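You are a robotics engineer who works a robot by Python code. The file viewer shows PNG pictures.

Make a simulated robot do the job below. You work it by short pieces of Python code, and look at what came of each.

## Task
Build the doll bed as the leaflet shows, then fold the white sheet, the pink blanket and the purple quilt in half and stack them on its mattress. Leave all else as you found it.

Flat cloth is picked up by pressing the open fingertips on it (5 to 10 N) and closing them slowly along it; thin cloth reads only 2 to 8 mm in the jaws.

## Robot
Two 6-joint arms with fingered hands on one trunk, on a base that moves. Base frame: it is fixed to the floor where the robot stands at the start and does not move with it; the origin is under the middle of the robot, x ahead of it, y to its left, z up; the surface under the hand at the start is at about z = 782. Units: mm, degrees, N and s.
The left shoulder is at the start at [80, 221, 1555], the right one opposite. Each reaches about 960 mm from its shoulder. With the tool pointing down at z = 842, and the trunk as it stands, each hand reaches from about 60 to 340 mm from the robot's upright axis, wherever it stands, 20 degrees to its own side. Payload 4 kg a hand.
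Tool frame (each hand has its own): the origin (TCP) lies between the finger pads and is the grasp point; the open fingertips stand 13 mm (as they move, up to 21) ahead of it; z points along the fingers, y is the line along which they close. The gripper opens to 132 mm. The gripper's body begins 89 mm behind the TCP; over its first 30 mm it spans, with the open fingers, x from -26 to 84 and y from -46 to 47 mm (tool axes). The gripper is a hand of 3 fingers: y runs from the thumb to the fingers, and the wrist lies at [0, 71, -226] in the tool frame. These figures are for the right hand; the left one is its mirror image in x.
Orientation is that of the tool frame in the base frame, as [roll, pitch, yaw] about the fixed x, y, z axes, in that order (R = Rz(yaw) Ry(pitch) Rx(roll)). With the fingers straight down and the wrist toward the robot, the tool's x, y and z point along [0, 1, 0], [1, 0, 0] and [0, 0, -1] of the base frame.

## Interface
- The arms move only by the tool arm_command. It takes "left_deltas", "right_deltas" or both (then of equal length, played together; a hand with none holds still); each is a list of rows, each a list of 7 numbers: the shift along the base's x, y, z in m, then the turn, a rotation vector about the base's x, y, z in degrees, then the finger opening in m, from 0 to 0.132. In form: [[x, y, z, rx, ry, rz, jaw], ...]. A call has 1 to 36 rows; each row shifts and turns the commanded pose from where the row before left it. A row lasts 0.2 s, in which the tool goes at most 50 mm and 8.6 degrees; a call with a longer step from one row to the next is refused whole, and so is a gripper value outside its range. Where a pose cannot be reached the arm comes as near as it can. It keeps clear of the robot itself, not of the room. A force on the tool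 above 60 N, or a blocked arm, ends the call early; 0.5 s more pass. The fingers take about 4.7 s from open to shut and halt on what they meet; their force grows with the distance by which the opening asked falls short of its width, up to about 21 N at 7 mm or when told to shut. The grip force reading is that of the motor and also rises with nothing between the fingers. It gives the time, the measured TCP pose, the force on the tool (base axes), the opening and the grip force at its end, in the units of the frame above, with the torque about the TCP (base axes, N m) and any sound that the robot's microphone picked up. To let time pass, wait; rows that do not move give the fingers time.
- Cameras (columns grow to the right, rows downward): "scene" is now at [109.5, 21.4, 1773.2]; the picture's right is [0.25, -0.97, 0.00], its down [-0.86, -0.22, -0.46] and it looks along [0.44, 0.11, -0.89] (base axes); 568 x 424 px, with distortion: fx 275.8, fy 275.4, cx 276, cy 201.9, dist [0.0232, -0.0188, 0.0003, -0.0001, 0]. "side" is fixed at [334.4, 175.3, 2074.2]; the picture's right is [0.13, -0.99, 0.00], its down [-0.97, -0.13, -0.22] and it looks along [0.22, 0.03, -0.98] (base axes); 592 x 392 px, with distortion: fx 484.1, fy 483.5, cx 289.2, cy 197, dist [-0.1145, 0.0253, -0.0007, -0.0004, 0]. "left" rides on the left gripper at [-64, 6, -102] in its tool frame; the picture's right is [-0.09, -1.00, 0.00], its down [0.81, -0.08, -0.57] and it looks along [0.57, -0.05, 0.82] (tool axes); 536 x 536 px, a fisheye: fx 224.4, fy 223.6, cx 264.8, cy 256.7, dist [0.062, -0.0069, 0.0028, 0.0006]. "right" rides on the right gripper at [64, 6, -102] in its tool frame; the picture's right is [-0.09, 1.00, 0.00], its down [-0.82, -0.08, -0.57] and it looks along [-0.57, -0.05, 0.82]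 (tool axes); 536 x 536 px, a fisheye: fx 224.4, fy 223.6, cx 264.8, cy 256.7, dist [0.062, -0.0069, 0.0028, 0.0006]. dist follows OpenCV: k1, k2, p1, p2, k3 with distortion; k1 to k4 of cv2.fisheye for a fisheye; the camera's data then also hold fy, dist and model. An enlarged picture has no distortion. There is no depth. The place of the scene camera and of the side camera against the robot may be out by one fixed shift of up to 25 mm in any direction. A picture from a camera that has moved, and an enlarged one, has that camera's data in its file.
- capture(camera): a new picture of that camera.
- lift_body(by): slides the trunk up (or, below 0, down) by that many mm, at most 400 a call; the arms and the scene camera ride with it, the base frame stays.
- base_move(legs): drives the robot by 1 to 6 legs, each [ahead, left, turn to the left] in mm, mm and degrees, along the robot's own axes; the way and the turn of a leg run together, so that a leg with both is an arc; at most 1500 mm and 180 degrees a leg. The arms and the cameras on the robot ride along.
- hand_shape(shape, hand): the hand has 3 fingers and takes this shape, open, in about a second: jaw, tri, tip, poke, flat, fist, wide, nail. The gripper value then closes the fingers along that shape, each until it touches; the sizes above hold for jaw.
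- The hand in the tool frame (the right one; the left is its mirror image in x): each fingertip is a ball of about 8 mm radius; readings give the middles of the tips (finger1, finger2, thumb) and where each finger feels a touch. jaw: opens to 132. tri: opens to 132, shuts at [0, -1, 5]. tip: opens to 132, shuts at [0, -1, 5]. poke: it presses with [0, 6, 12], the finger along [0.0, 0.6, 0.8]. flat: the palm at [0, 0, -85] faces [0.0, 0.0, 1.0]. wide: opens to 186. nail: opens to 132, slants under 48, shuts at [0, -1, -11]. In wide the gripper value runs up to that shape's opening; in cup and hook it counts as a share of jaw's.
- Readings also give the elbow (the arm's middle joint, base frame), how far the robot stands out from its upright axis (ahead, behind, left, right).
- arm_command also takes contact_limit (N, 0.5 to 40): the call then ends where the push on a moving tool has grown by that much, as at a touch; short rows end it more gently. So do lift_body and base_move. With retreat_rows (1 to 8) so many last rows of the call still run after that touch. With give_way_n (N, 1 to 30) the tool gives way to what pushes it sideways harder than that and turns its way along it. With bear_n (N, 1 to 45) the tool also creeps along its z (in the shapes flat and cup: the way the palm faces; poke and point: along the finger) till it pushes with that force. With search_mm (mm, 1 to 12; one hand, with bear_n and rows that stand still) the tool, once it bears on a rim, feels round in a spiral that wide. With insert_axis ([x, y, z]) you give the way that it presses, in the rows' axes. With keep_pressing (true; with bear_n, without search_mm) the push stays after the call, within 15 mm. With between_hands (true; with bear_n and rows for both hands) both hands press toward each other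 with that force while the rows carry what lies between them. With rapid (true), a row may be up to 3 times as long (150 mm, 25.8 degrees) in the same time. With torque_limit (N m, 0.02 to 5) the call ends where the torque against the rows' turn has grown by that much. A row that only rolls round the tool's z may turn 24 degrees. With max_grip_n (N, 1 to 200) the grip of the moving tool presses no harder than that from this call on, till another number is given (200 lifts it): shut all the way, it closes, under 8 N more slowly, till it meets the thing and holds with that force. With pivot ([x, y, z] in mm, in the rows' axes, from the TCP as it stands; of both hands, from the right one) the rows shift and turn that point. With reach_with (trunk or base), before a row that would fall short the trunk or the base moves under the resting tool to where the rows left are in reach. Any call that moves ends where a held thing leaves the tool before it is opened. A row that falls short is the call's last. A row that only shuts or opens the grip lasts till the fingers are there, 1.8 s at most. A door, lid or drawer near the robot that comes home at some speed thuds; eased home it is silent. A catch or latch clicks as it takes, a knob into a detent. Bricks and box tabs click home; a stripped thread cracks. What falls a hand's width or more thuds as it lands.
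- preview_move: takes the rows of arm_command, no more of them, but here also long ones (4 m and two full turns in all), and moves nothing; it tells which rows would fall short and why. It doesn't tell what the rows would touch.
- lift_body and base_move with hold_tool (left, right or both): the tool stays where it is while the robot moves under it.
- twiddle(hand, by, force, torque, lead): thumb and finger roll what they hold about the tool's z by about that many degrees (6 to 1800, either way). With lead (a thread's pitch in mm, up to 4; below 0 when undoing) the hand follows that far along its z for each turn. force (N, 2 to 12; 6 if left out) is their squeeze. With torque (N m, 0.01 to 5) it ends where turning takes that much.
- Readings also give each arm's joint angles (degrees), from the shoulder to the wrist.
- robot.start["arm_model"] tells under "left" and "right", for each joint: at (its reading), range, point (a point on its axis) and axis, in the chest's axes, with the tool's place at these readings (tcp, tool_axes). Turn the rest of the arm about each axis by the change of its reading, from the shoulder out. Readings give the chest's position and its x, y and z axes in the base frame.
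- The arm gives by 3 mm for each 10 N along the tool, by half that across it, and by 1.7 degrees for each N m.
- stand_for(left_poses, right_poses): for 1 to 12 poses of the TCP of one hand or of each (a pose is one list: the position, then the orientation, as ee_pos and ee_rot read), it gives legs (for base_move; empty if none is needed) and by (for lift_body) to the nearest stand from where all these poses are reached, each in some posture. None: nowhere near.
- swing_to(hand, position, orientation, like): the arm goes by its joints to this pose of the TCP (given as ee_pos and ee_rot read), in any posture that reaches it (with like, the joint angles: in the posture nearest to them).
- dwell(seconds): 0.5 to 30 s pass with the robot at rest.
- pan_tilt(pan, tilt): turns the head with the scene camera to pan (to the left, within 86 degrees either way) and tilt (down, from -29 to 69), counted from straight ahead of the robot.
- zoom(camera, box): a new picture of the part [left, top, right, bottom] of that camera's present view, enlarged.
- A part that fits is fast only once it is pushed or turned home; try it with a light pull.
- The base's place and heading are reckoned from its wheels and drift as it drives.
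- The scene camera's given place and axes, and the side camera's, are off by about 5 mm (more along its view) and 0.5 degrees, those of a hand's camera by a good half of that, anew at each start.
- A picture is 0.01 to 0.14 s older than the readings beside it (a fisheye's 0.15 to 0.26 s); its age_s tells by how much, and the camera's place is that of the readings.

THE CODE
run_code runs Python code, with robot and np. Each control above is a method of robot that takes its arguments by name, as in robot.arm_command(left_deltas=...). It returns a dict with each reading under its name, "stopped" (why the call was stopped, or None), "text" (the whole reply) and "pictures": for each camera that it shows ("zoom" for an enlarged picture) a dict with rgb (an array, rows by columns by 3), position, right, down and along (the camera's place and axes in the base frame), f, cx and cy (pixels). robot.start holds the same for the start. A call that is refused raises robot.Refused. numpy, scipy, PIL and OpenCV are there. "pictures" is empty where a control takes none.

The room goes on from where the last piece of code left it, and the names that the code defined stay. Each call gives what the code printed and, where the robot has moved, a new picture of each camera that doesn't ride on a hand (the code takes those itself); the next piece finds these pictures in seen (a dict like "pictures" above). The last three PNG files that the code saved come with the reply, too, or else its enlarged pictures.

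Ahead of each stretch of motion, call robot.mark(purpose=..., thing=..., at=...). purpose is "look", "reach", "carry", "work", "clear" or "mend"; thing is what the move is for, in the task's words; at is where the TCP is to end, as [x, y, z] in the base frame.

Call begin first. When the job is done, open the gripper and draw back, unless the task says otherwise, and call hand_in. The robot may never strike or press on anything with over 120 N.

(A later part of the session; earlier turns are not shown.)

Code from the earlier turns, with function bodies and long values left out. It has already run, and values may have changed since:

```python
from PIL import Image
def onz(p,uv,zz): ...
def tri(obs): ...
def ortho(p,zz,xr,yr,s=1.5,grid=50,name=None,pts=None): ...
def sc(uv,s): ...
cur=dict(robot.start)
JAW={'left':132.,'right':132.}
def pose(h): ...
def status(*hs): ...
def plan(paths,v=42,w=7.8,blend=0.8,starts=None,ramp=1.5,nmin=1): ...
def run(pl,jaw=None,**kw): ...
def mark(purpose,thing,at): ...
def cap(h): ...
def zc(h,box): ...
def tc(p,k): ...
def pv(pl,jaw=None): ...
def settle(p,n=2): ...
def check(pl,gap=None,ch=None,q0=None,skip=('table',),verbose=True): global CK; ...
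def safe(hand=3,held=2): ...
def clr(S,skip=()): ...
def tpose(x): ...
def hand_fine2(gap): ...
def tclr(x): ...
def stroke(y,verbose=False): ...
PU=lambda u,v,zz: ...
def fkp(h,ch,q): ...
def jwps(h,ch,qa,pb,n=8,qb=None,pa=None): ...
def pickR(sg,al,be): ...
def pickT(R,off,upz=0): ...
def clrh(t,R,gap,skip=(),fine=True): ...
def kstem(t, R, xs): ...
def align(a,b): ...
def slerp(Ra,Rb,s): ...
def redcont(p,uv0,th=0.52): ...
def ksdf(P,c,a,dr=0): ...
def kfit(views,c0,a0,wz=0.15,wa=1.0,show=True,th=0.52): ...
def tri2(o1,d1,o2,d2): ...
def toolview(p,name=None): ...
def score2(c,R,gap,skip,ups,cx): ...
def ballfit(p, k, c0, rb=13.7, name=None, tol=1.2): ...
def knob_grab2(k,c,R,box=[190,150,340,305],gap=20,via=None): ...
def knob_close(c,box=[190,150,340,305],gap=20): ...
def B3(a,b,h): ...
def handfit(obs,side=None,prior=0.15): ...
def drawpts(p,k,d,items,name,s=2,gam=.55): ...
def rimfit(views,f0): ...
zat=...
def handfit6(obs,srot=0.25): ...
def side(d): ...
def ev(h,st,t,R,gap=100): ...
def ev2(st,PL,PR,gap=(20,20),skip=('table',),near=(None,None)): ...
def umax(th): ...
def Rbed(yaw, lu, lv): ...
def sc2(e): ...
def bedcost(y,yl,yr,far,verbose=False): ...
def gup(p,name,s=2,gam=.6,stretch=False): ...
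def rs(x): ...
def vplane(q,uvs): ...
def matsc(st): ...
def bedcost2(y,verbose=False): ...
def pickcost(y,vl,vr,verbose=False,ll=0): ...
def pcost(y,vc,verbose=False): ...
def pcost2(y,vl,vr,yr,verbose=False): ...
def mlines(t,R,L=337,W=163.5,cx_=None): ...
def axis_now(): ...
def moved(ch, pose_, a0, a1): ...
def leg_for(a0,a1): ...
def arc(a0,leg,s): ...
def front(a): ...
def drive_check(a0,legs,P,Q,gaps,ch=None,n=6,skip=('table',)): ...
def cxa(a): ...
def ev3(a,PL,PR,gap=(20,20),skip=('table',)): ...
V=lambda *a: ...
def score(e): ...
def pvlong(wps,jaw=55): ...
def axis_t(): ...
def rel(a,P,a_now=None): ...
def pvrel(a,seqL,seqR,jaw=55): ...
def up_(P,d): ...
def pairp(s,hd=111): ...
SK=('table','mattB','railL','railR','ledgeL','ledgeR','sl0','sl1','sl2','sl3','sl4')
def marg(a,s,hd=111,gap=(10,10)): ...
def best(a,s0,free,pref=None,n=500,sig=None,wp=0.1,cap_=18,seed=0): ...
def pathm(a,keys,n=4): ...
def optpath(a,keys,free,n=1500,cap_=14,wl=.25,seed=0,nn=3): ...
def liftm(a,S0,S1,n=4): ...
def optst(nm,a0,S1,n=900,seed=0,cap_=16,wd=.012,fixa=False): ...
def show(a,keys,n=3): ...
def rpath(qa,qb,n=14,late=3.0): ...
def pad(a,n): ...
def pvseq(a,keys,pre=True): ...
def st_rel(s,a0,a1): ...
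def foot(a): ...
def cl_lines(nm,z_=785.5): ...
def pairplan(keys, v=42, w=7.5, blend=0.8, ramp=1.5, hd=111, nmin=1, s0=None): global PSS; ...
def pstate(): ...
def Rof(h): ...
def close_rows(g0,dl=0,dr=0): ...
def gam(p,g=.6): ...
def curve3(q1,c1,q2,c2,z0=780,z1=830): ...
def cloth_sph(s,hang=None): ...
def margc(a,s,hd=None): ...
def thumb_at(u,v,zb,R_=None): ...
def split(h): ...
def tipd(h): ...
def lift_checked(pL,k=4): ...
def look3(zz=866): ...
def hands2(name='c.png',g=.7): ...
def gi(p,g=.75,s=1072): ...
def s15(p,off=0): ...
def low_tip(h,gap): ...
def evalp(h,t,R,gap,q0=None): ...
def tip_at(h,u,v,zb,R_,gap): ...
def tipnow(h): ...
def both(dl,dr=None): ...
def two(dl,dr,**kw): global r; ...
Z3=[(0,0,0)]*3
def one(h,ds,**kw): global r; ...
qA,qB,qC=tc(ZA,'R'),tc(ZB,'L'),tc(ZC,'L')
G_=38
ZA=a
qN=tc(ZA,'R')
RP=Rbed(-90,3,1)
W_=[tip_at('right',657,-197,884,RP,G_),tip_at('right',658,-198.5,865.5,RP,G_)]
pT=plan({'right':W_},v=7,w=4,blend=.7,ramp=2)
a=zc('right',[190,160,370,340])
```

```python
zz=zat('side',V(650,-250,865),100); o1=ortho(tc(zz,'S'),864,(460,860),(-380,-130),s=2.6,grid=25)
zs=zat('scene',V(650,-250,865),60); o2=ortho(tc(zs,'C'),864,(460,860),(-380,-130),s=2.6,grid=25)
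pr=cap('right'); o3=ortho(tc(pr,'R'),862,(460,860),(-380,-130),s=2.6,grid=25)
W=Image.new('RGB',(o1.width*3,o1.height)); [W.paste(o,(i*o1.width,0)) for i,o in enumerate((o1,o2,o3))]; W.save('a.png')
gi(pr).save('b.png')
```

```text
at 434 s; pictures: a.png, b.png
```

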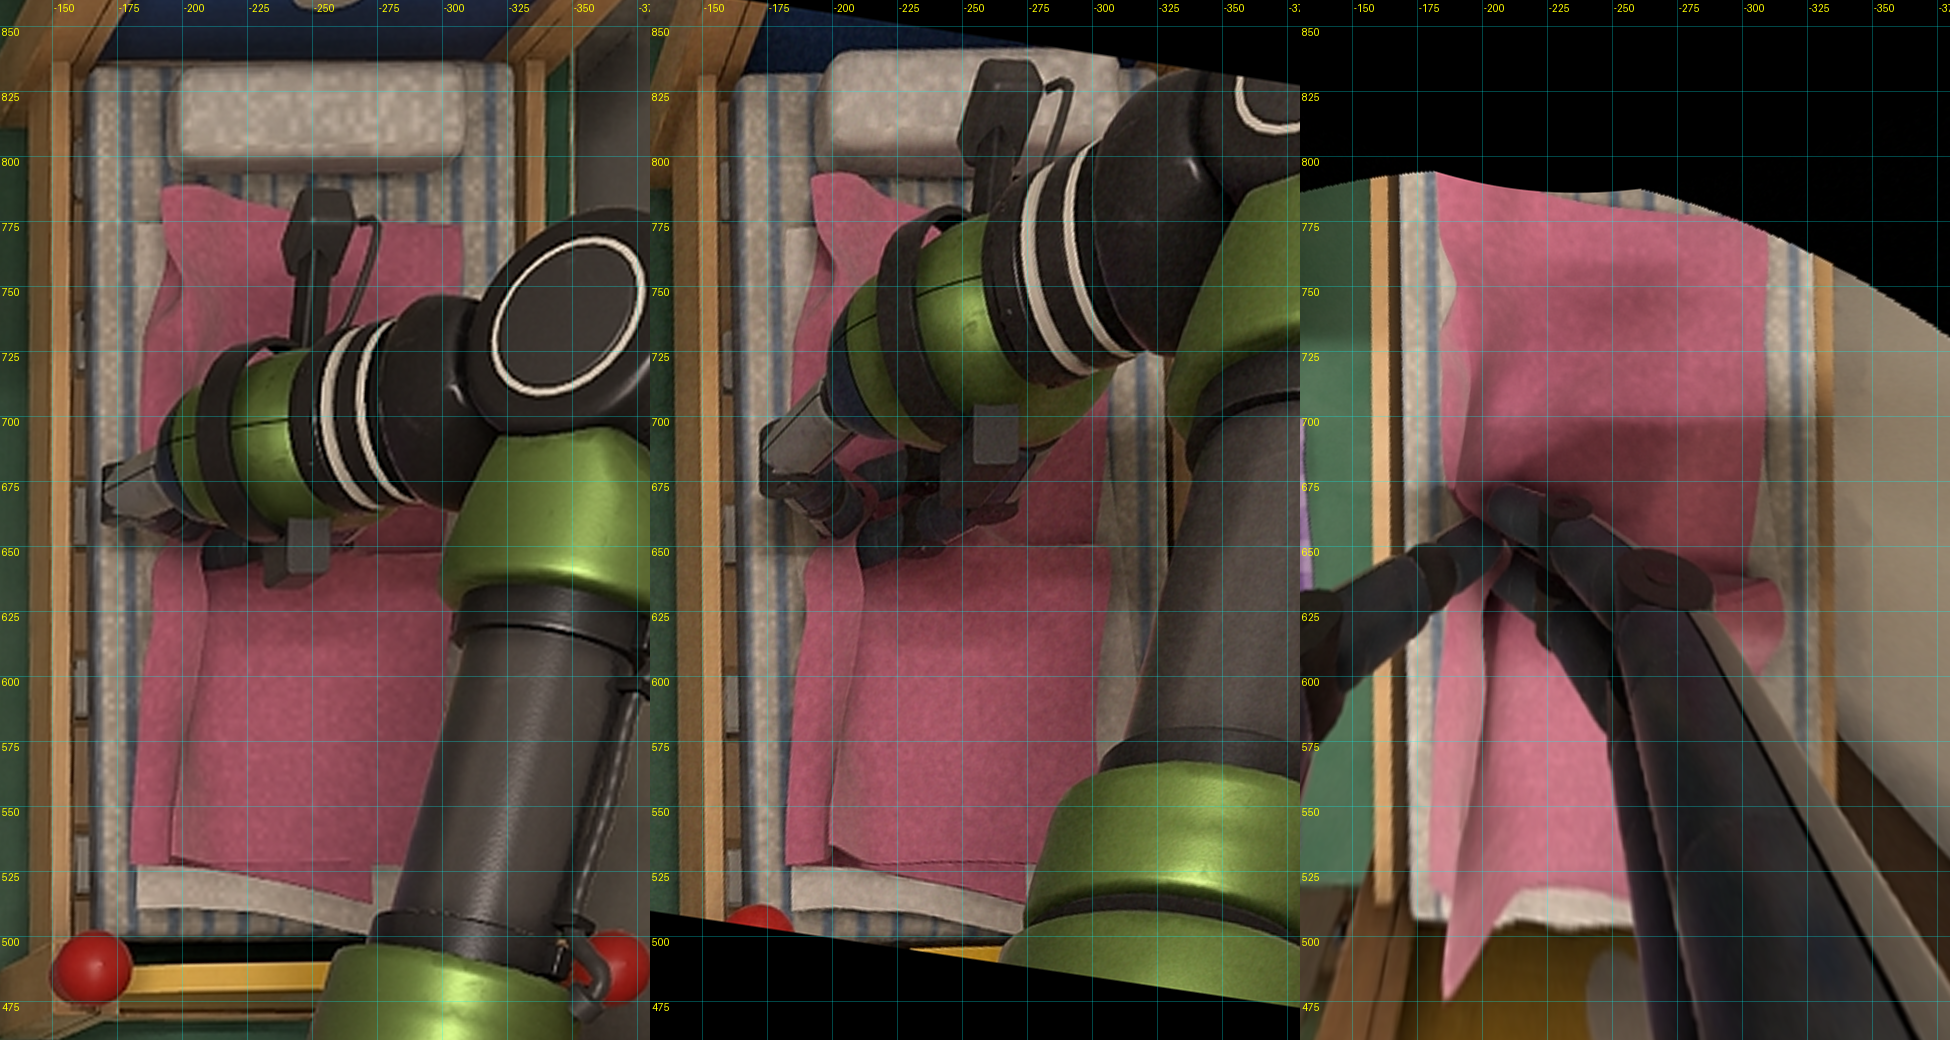

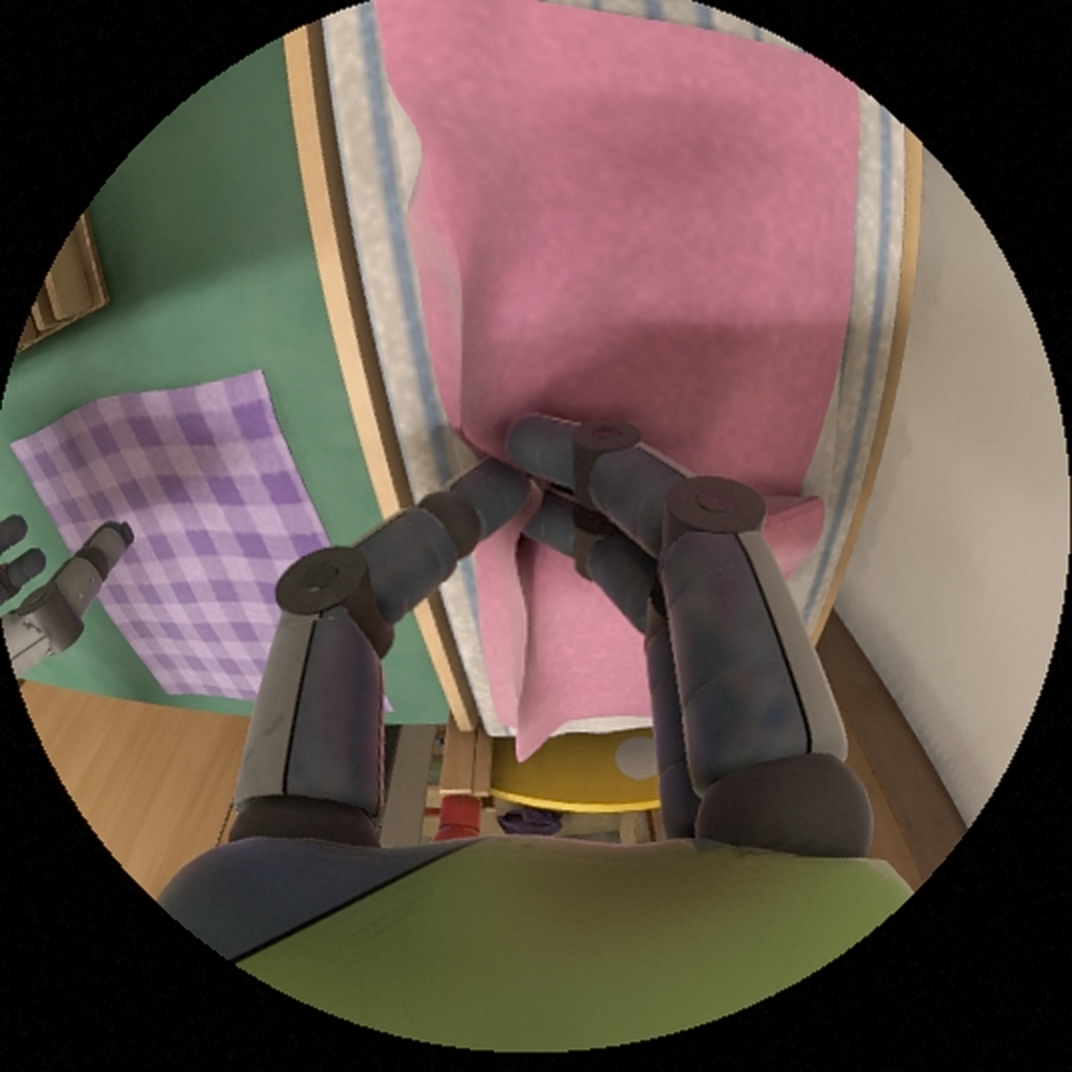

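```python
mark('mend','pink blanket: open the tuck beside its fold',V(656,-214,920))
t0,R0=pose('right')
pT=plan({'right':[(t0+V(-1,-2,15),R0),(t0+V(-2,-6,42),R0)]},v=8,blend=.7,ramp=2)
r=run(settle(pT,2)); status('right'); print(tipd('right'))
def three(name='a.png',zz_=864,h='right'):
    zz=zat('side',V(650,-250,865),100); o1=ortho(tc(zz,'S'),zz_,(460,860),(-380,-130),s=2.6,grid=25)
    zs=zat('scene',V(650,-250,865),60); o2=ortho(tc(zs,'C'),zz_,(460,860),(-380,-130),s=2.6,grid=25)
    W=Image.new('RGB',(o1.width*2,o1.height)); [W.paste(o,(i*o1.width,0)) for i,o in enumerate((o1,o2))]; W.save(name); return zz,zs
T1=three(); HK=hands2('b.png')
```

```text
["right joints allow a turn about the tool's z of: [90.0, -20.0]", 'stops so far: 1']
t 436.0 stopped None
right [ 655.9 -214.7  919.9] yaw -90.0 zax [ 0.054 -0.017 -0.998] F [ 0.3 -0.   0. ] gap 0.0 grip 20.6 q [  -7.   23.   75.   39. -104.   81.]
([[11.8, 4.3, 5.3], [-12.1, 2.9, 6.5], [0.0, -6.8, 3.9]], array([16.3, 15.7]))
at 436 s; pictures: scene, side, a.png, b.png
```

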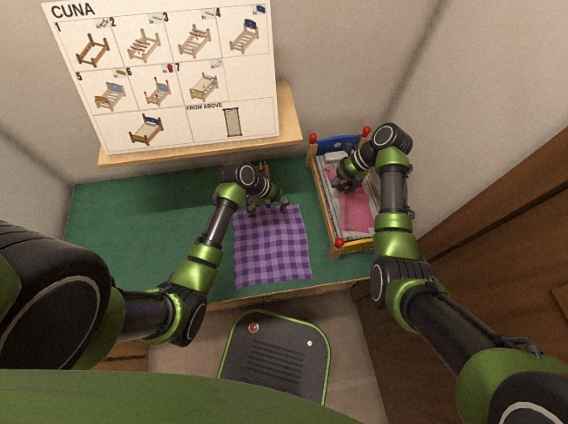

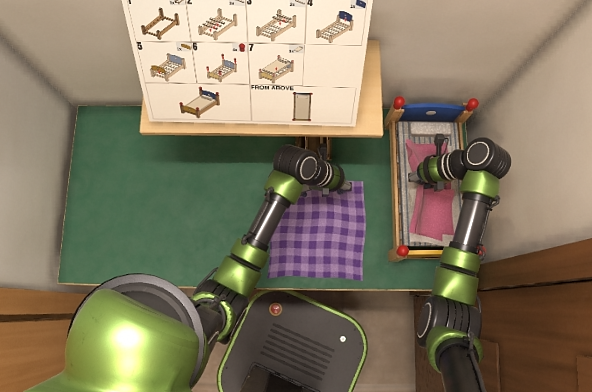

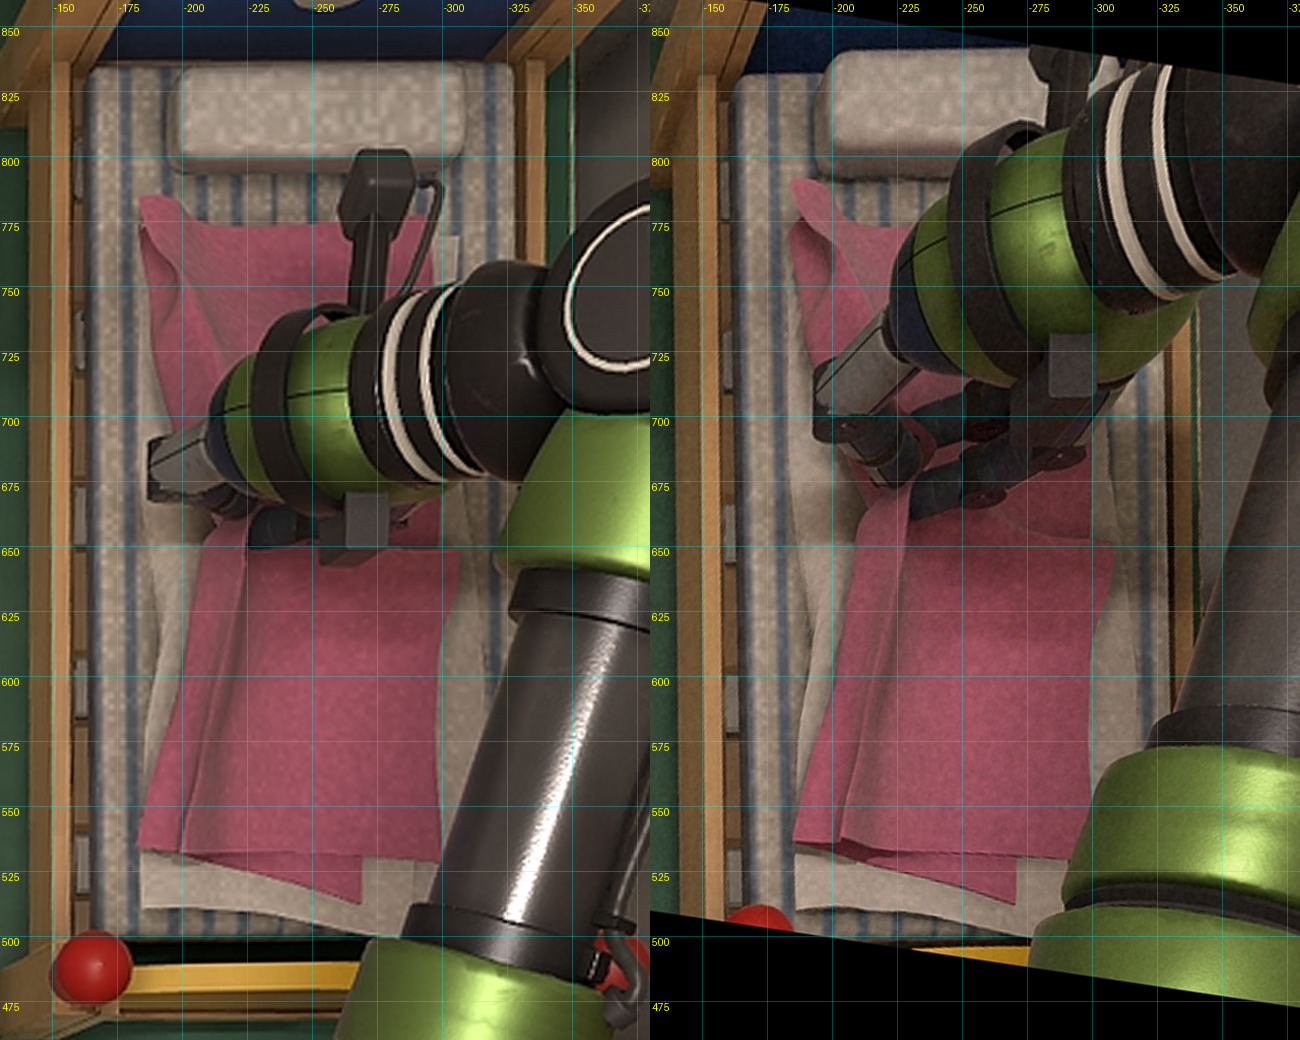

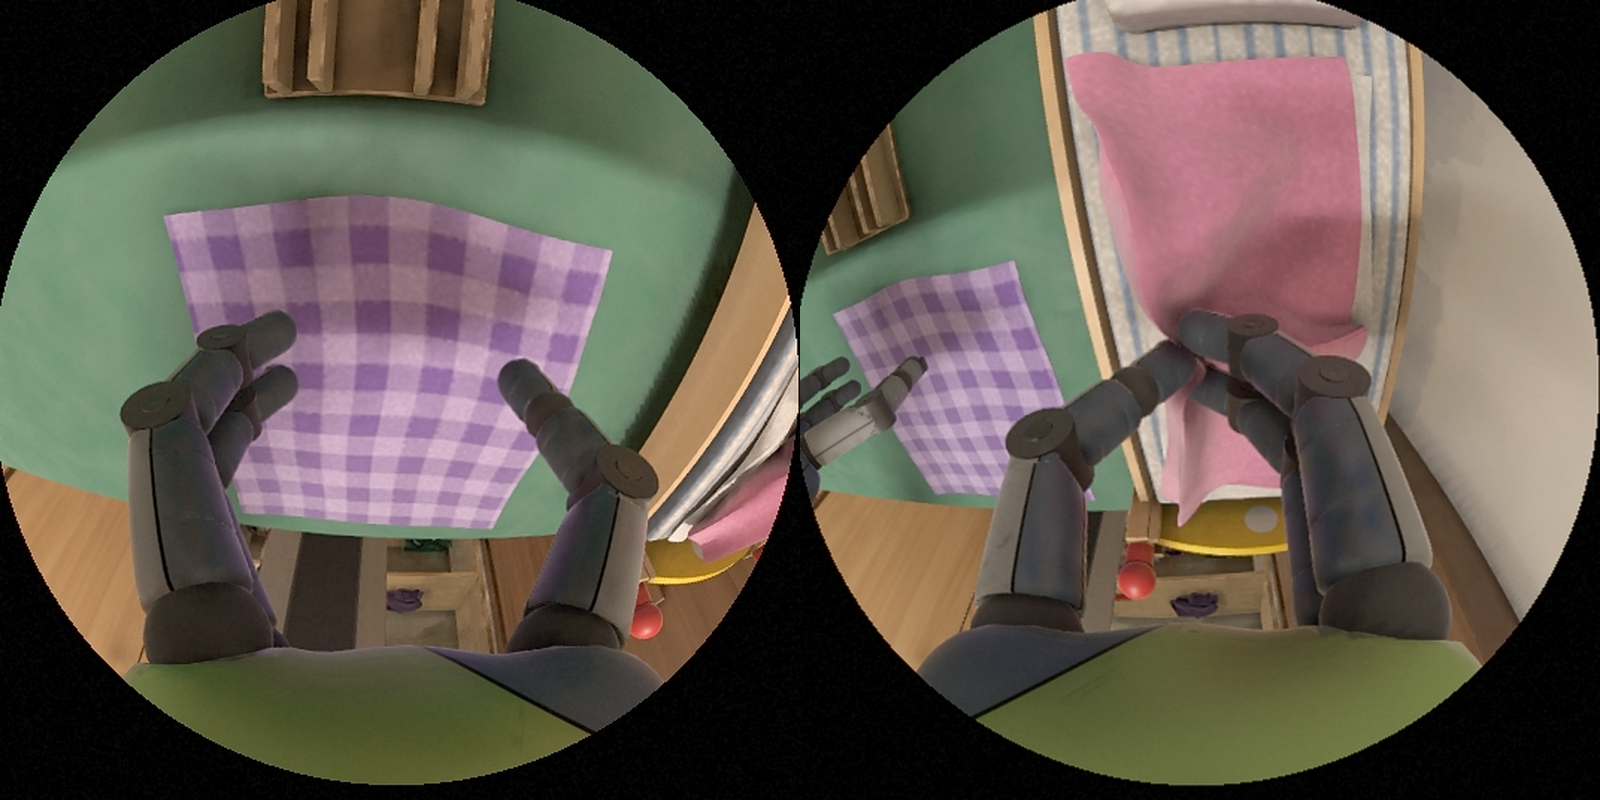

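```python
a=zc('right',[170,0,410,130]); gi(a).save('a.png')
b=zat('side',V(765,-245,865),30); gi(b,.9,1184).save('b.png')
c=zat('scene',V(570,-240,865),28); gi(c,.9,1136).save('c.png')
```

```text
at 436 s; pictures: a.png, b.png, c.png
```

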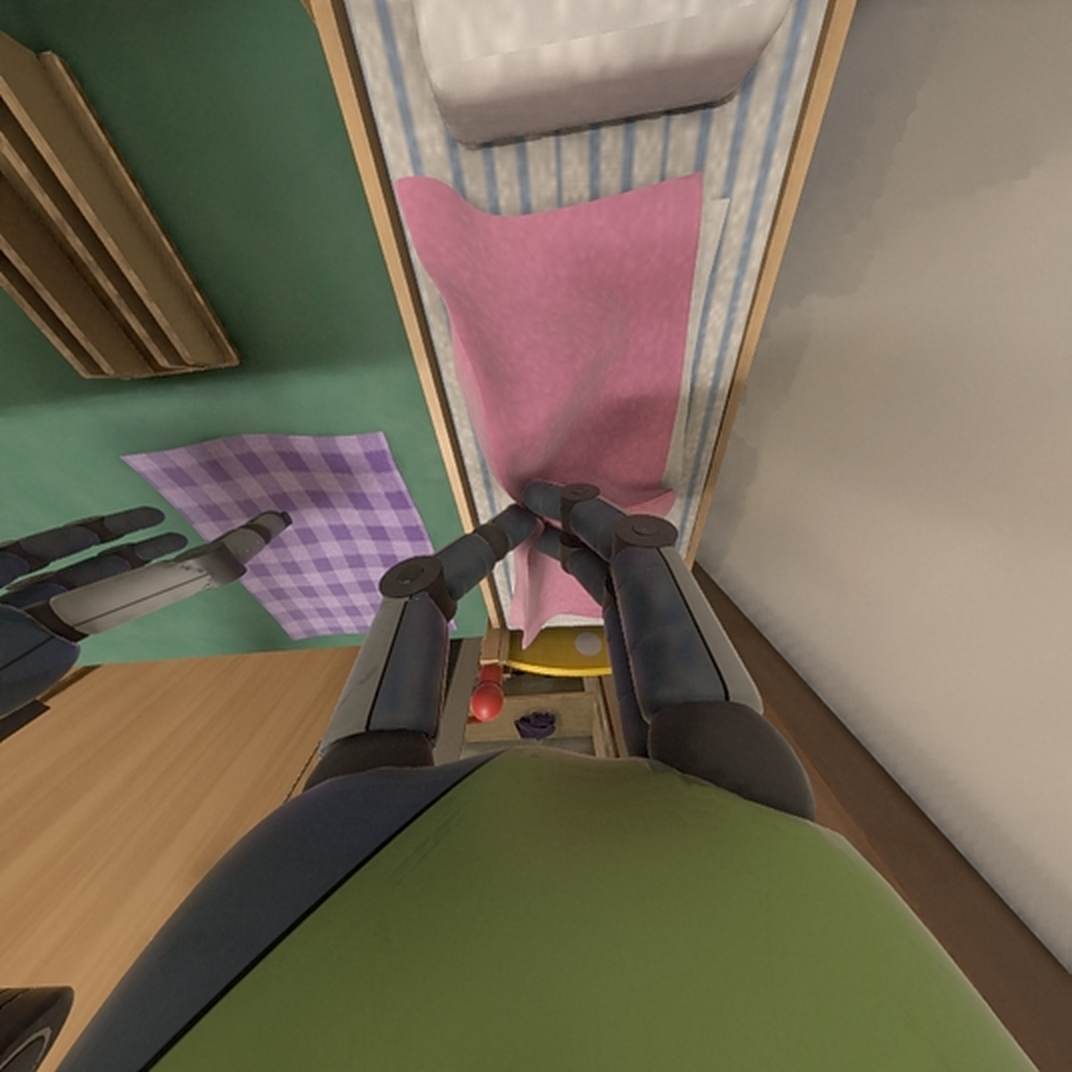

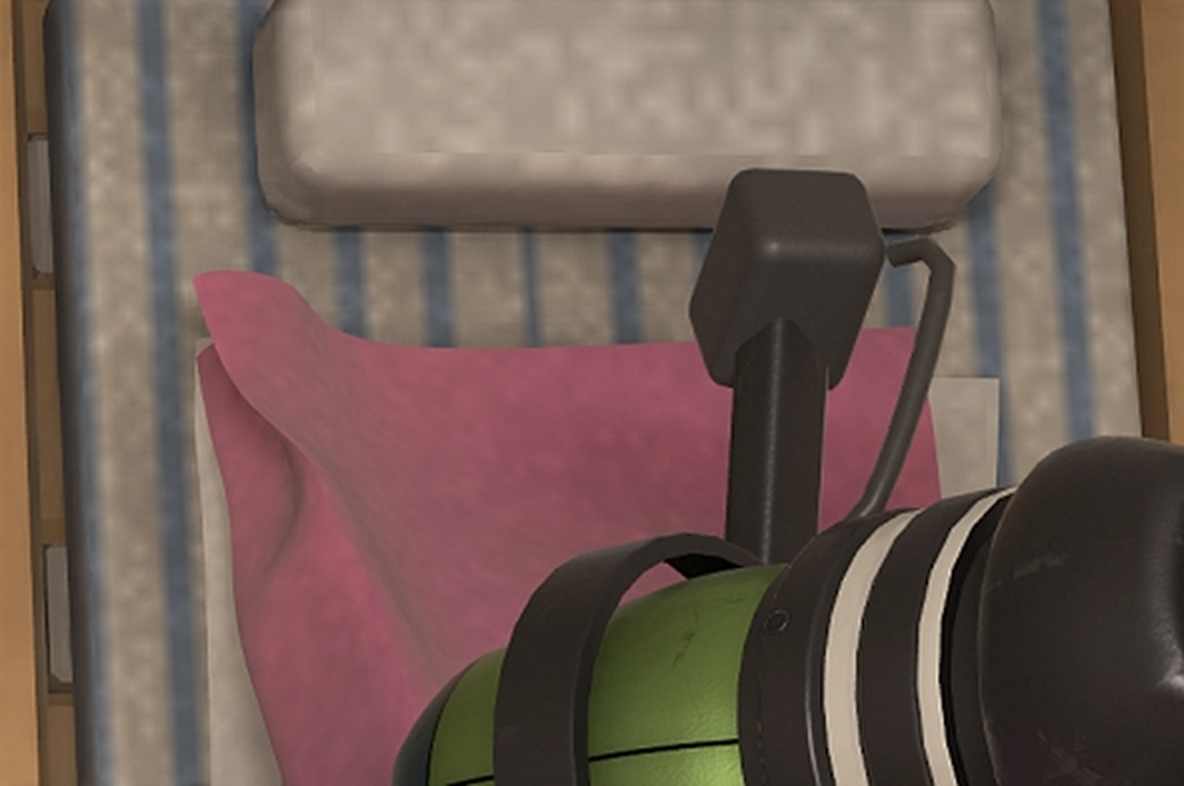

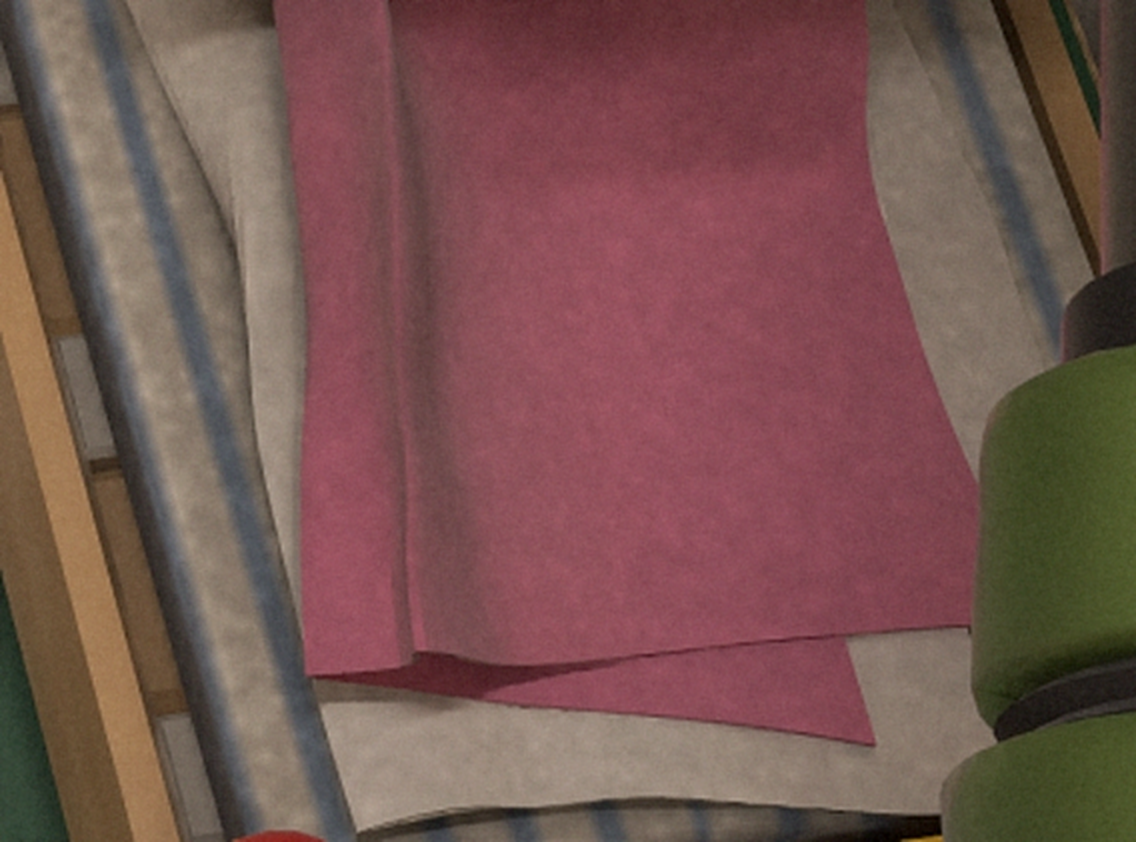

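```python
t0,R0=pose('right')
pA=plan({'right':[(V(657,-210,900),R0),(V(658,-207,882),R0)]},v=9,blend=.7,ramp=2)
pB=plan({'right':[(V(658,-208,885),R0),(V(658,-209,892),R0)]},v=2.5,blend=.5,ramp=1,starts={'right':pA['right'][-1]})
RN=Rbed(-90,4,0); G_=76
hv=tip_at('right',553,-188,905,RN,G_)
pC=plan({'right':[(V(655,-213,915),R0),(V(620,-225,926),RN),hv]},v=15,blend=.8,ramp=2,starts={'right':pB['right'][-1]})
print(len(pA['right']),len(pB['right']),len(pC['right']),hv[0])
check({'right':pA['right']+pB['right']+pC['right']},gap=G_,skip=SK); print(safe())
print(evalp('right',*tip_at('right',553,-188,862,RN,G_),G_))
if safe():
    mark('carry','pink blanket',V(658,-207,882)); r=run(pA)
    mark('reach','pink blanket: its foot end',hv[0])
    r=run(settle({'right':pB['right']+pC['right']},2),jaw={'right':[30]*6+[G_]*(len(pB['right'])+len(pC['right'])-4)}); status('right')
    T2=three(); HK=hands2('b.png'); a=zc('right',[130,130,400,400]); gi(a).save('c.png'); ZA4=a
```

```text
7 6 11 [ 552.68609587 -234.          917.48903823]
right 24 rows; joint margin (4, 22, 4) arm (61.0, 'rdoor13', 23) hand (46.6, 'kNL26', 23) held (999,) dq 4 q end [  -0.    9.   94.   41. -111.   79.]
  arm to arm (106, 6, 41, 40)
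True
(9, 4, (60.4, 'rdoor13'), (38.7, 'foot20'), (41.6, 'kNL27'), array([  -0.,    9.,   87.,   40., -106.,   74.]))
["right joints allow a turn about the tool's z of: [90.0, -40.0]", 'stops so far: 1']
["right joints allow a turn about the tool's z of: [90.0, 0.0]", 'stops so far: 1']
t 441.7 stopped None
right [ 552.9 -234.3  917.5] yaw -89.8 zax [ 0.066  0.    -0.998] F [-0.3  0.4  0. ] gap 76.0 grip 0.0 q [   0.    9.   95.   41. -112.   79.]
at 442 s; pictures: scene, side, a.png, b.png, c.png
```

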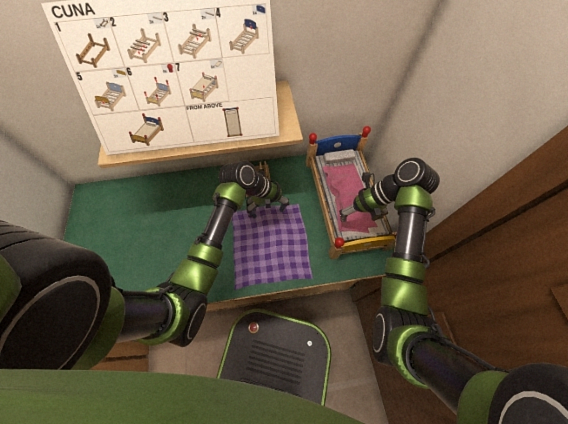

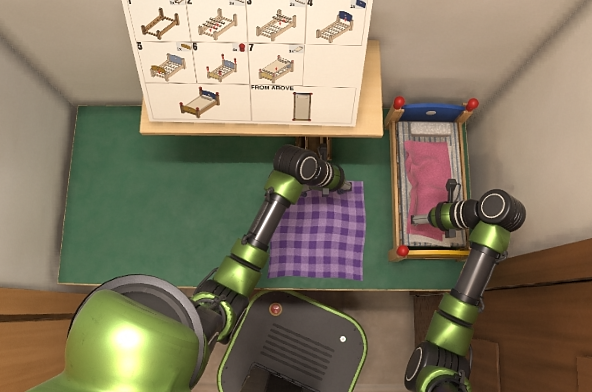

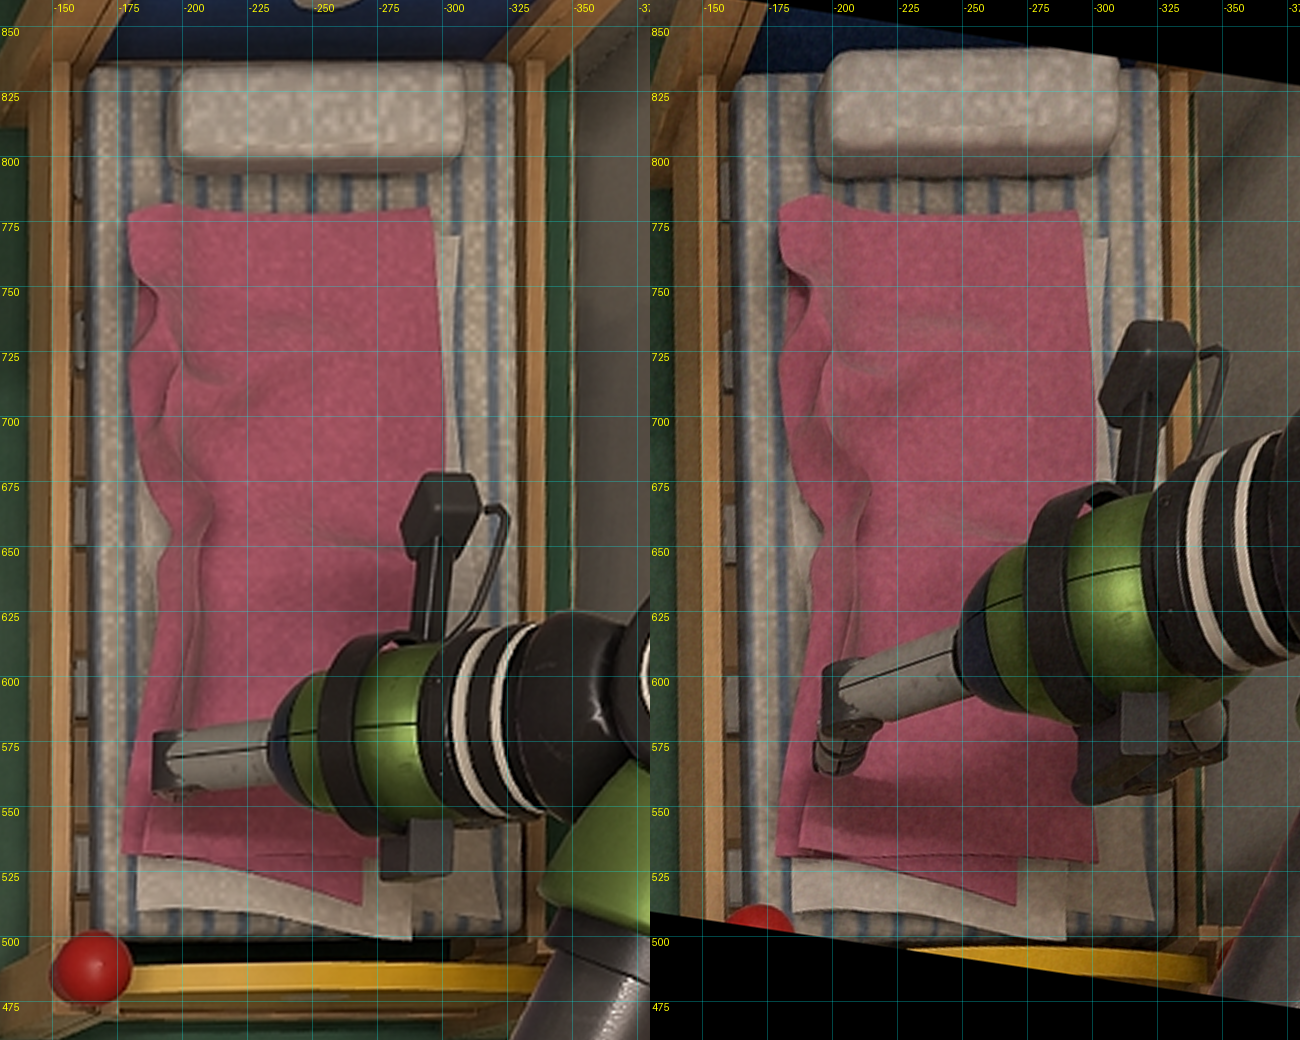

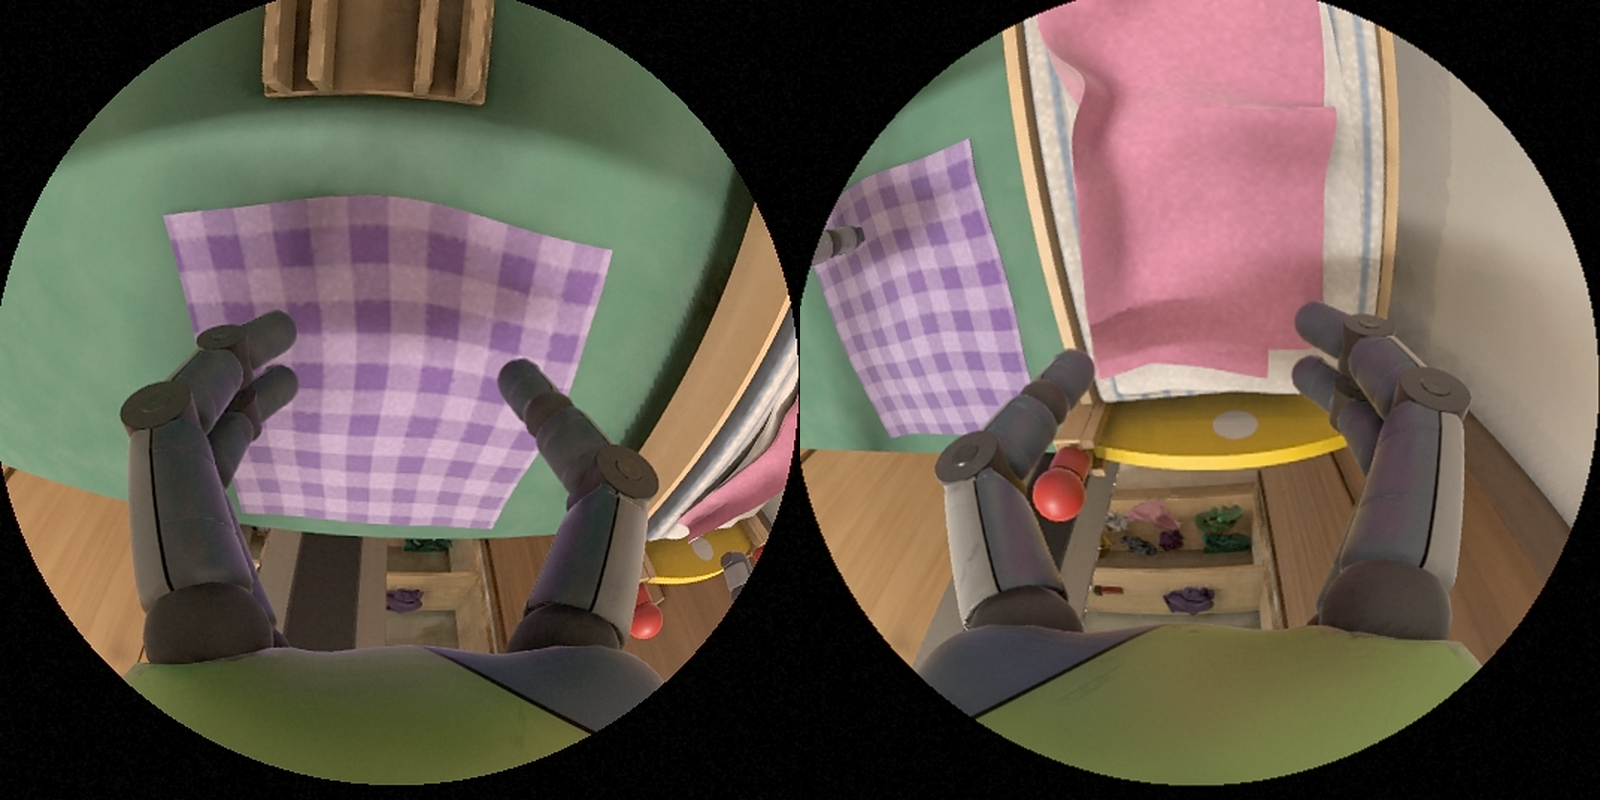

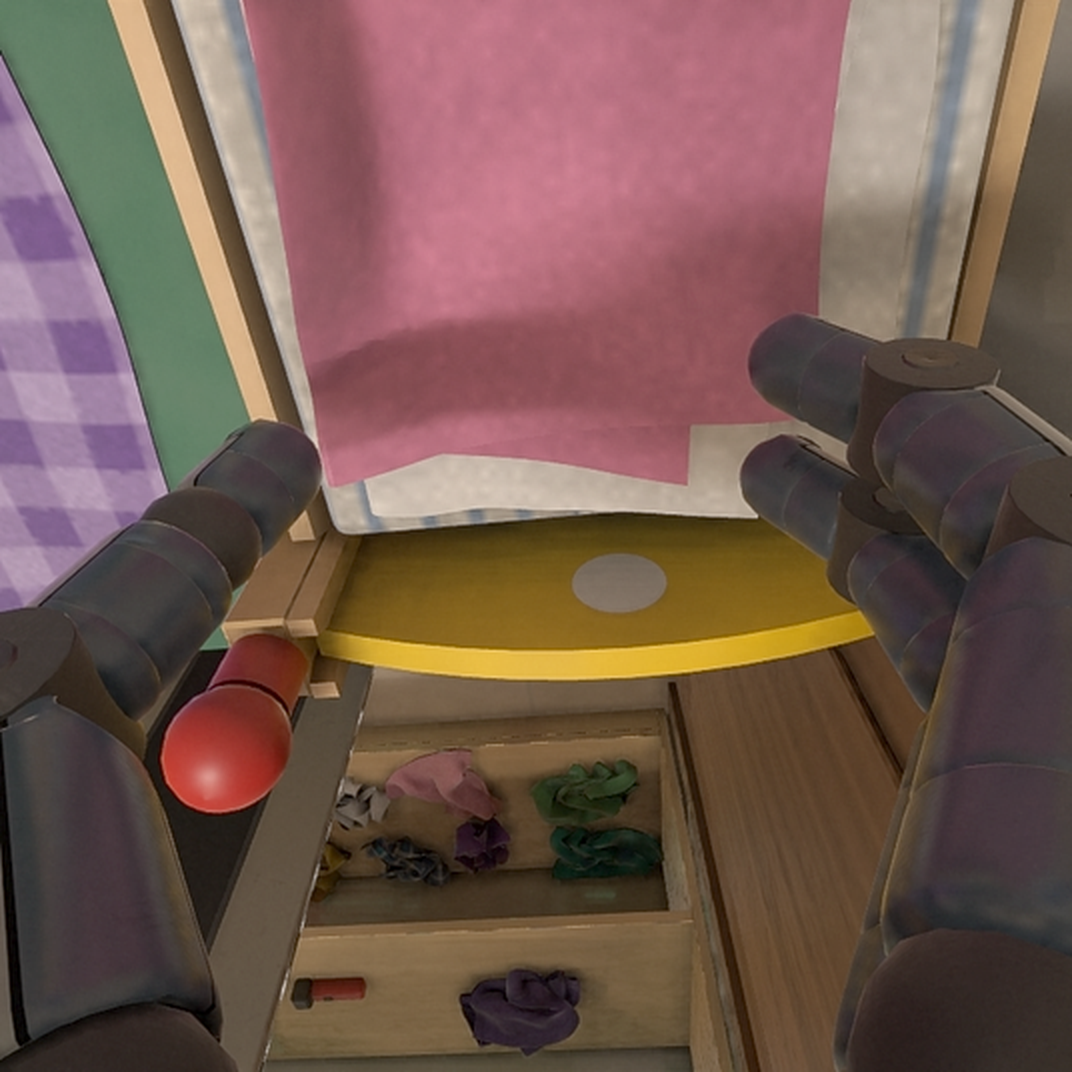

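```python
b=zat('side',V(535,-195,875),18); gi(b,.9,1184).save('a.png'); ZS=b
c=zc('left',[425,290,505,380]); gi(c,.75,1072).save('b.png'); ZL=c; print(c['f'])
```

```text
272.1
at 442 s; pictures: a.png, b.png
```

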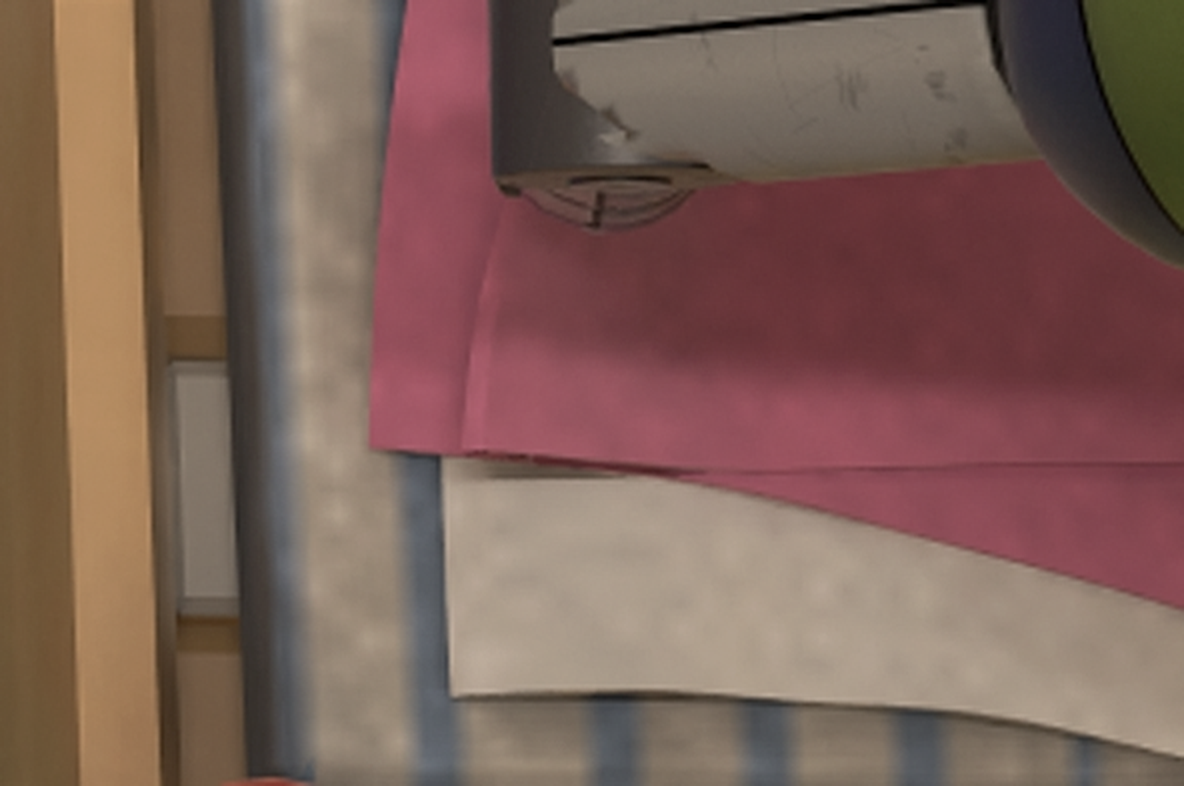

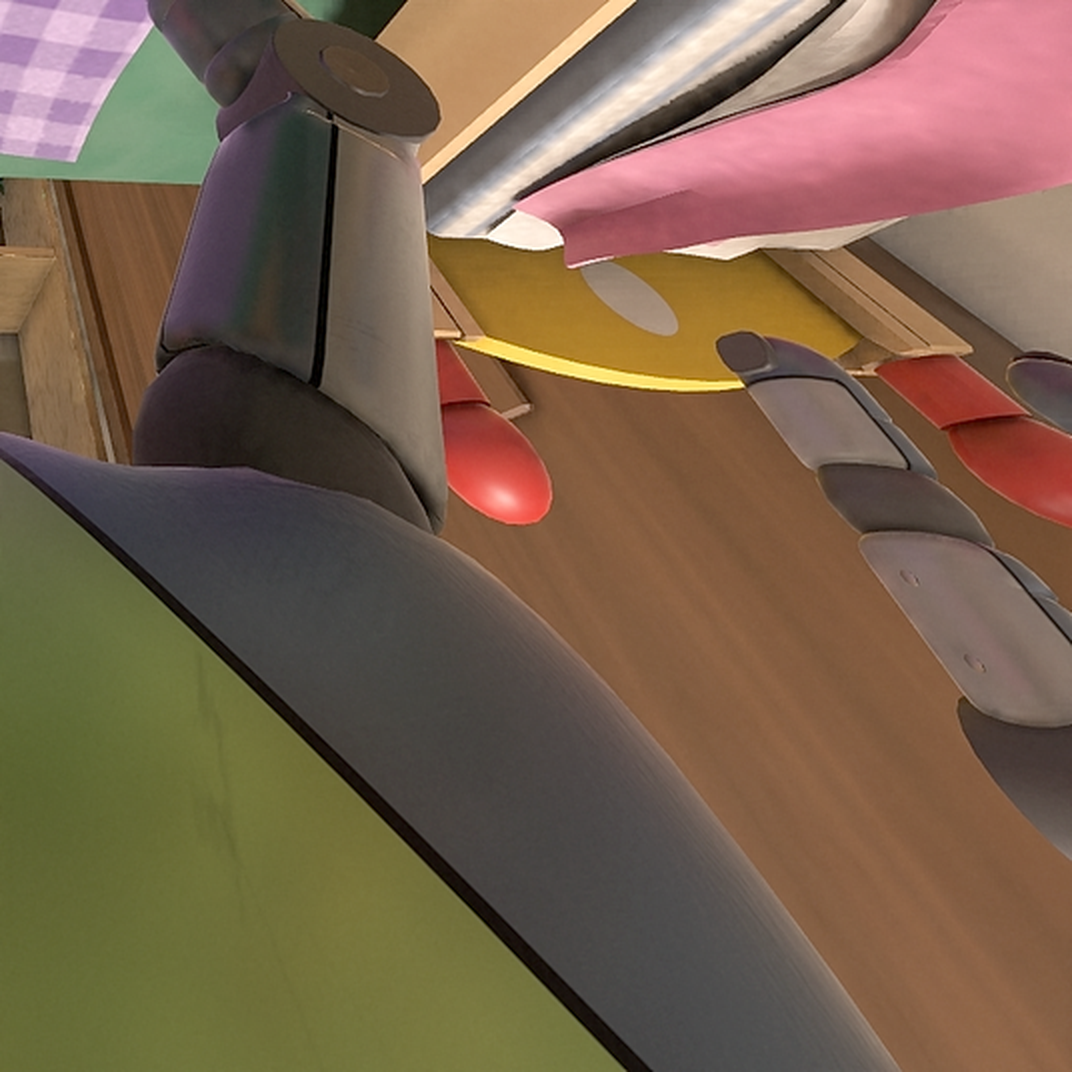

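```python
qs_,ql_,qr_=tc(ZS,'S'),tc(ZL,'L'),tc(ZA4,'R')
print('fold end',*tri([(qs_,sc((370,449),2)),(ql_,sc((514,206),2))]))
print('crest end',*tri([(qs_,sc((488,453),2)),(ql_,sc((567,268),2)),(qr_,sc((332,486),2))]))
print('crest end SR',*tri([(qs_,sc((488,453),2)),(qr_,sc((332,486),2))]))
print('fold end SR?',*tri([(qs_,sc((370,449),2)),(qr_,sc((332,486),2))]))
print('sheet fold end',*tri([(qs_,sc((452,696),2)),(ql_,sc((488,237),2)),(qr_,sc((371,514),2))]))
print('valley end',*tri([(qs_,sc((463,455),2)),(ql_,sc((564,234),2))]))
for nm,p,z_ in [('pink bot corner',(687,484),863),('sheet top corner',(757,518),861),('pink top edge',(820,300),863),('pink top edge',(835,100),863),('sheet bot edge',(905,300),859),('sheet bot edge',(935,50),859)]:
    print(nm,onz(qr_,sc(p,2),z_).round(1))
```

```text
fold end [ 533.5089752  -178.58039966  863.35511618] [2.3, 2.3]
crest end [ 530.12955079 -183.47685105  881.00404712] [1.4, 1.4, 0.4]
crest end SR [ 529.30879041 -182.86466291  879.78855745] [0.3, 0.3]
fold end SR? [ 528.05496889 -177.26638877  872.60098868] [3.5, 3.5]
sheet fold end [ 511.42552364 -184.89097031  863.69124153] [2.2, 2.5, 0.5]
valley end [ 533.05492833 -185.70022205  871.91331179] [3.9, 3.9]
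pink bot corner [ 512.5 -271.2  863. ]
sheet top corner [ 498.6 -291.2  861. ]
pink top edge [ 559.4 -300.7  863. ]
pink top edge [ 599.9 -298.9  863. ]
sheet bot edge [ 556.3 -322.1  859. ]
sheet bot edge [ 606.7 -319.   859. ]
at 442 s; pictures: none, as the robot has not moved
```

```python
G_=93; RN=Rbed(-90,3,-1.2)
W_=[tip_at('right',553,-170,892,RN,G_),tip_at('right',552,-170,874,RN,G_),tip_at('right',552,-184,871,RN,G_),tip_at('right',552,-185.5,863.5,RN,G_)]
pT=plan({'right':W_},v=7,w=4,blend=.5,ramp=2)
check(pT,gap=G_,skip=SK); print(safe(),len(pT['right']))
def tips3(h):
    t,R=pose(h); return (np.array(cur[h+'_fingertips'])@R.T+t-V(0,0,8)).round(1).tolist()
if safe() and pv(pT,{'right':G_}):
    mark('mend','pink blanket: even its foot corners',W_[-1][0])
    r=run(settle(pT,3),jaw={'right':G_}); status('right'); print(tips3('right')); print([l for l in r['text'].split('\n') if l.startswith('right') and ('mean force' in l or 'touch' in l)])
    a=zc('right',[120,110,410,400]); gi(a).save('c.png'); ZA5=a; T3=three()
```

```text
right 11 rows; joint margin (4, 0, 4) arm (54.2, 'rdoor13', 10) hand (38.3, 'kNR20', 10) held (999,) dq 1 q end [   1.   10.   86.   40. -107.   74.]
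  arm to arm (146, 5, 41, 40)
True 11
["right joints allow a turn about the tool's z of: [90.0, -10.0]", 'stops so far: 1']
t 445.1 stopped None
right [ 552.2 -239.5  875.9] yaw -90.4 zax [ 0.056  0.017 -0.998] F [-0.2  1.6  5.1] gap 93.3 grip 0.1 q [   1.    9.   87.   40. -107.   74.]
[[563.5, -294.1, 863.0], [540.1, -293.3, 861.7], [552.8, -184.7, 864.9]]
['right_mean force: [-0.08, 1.43, 4.13]']
at 445 s; pictures: scene, side, c.png, a.png
```

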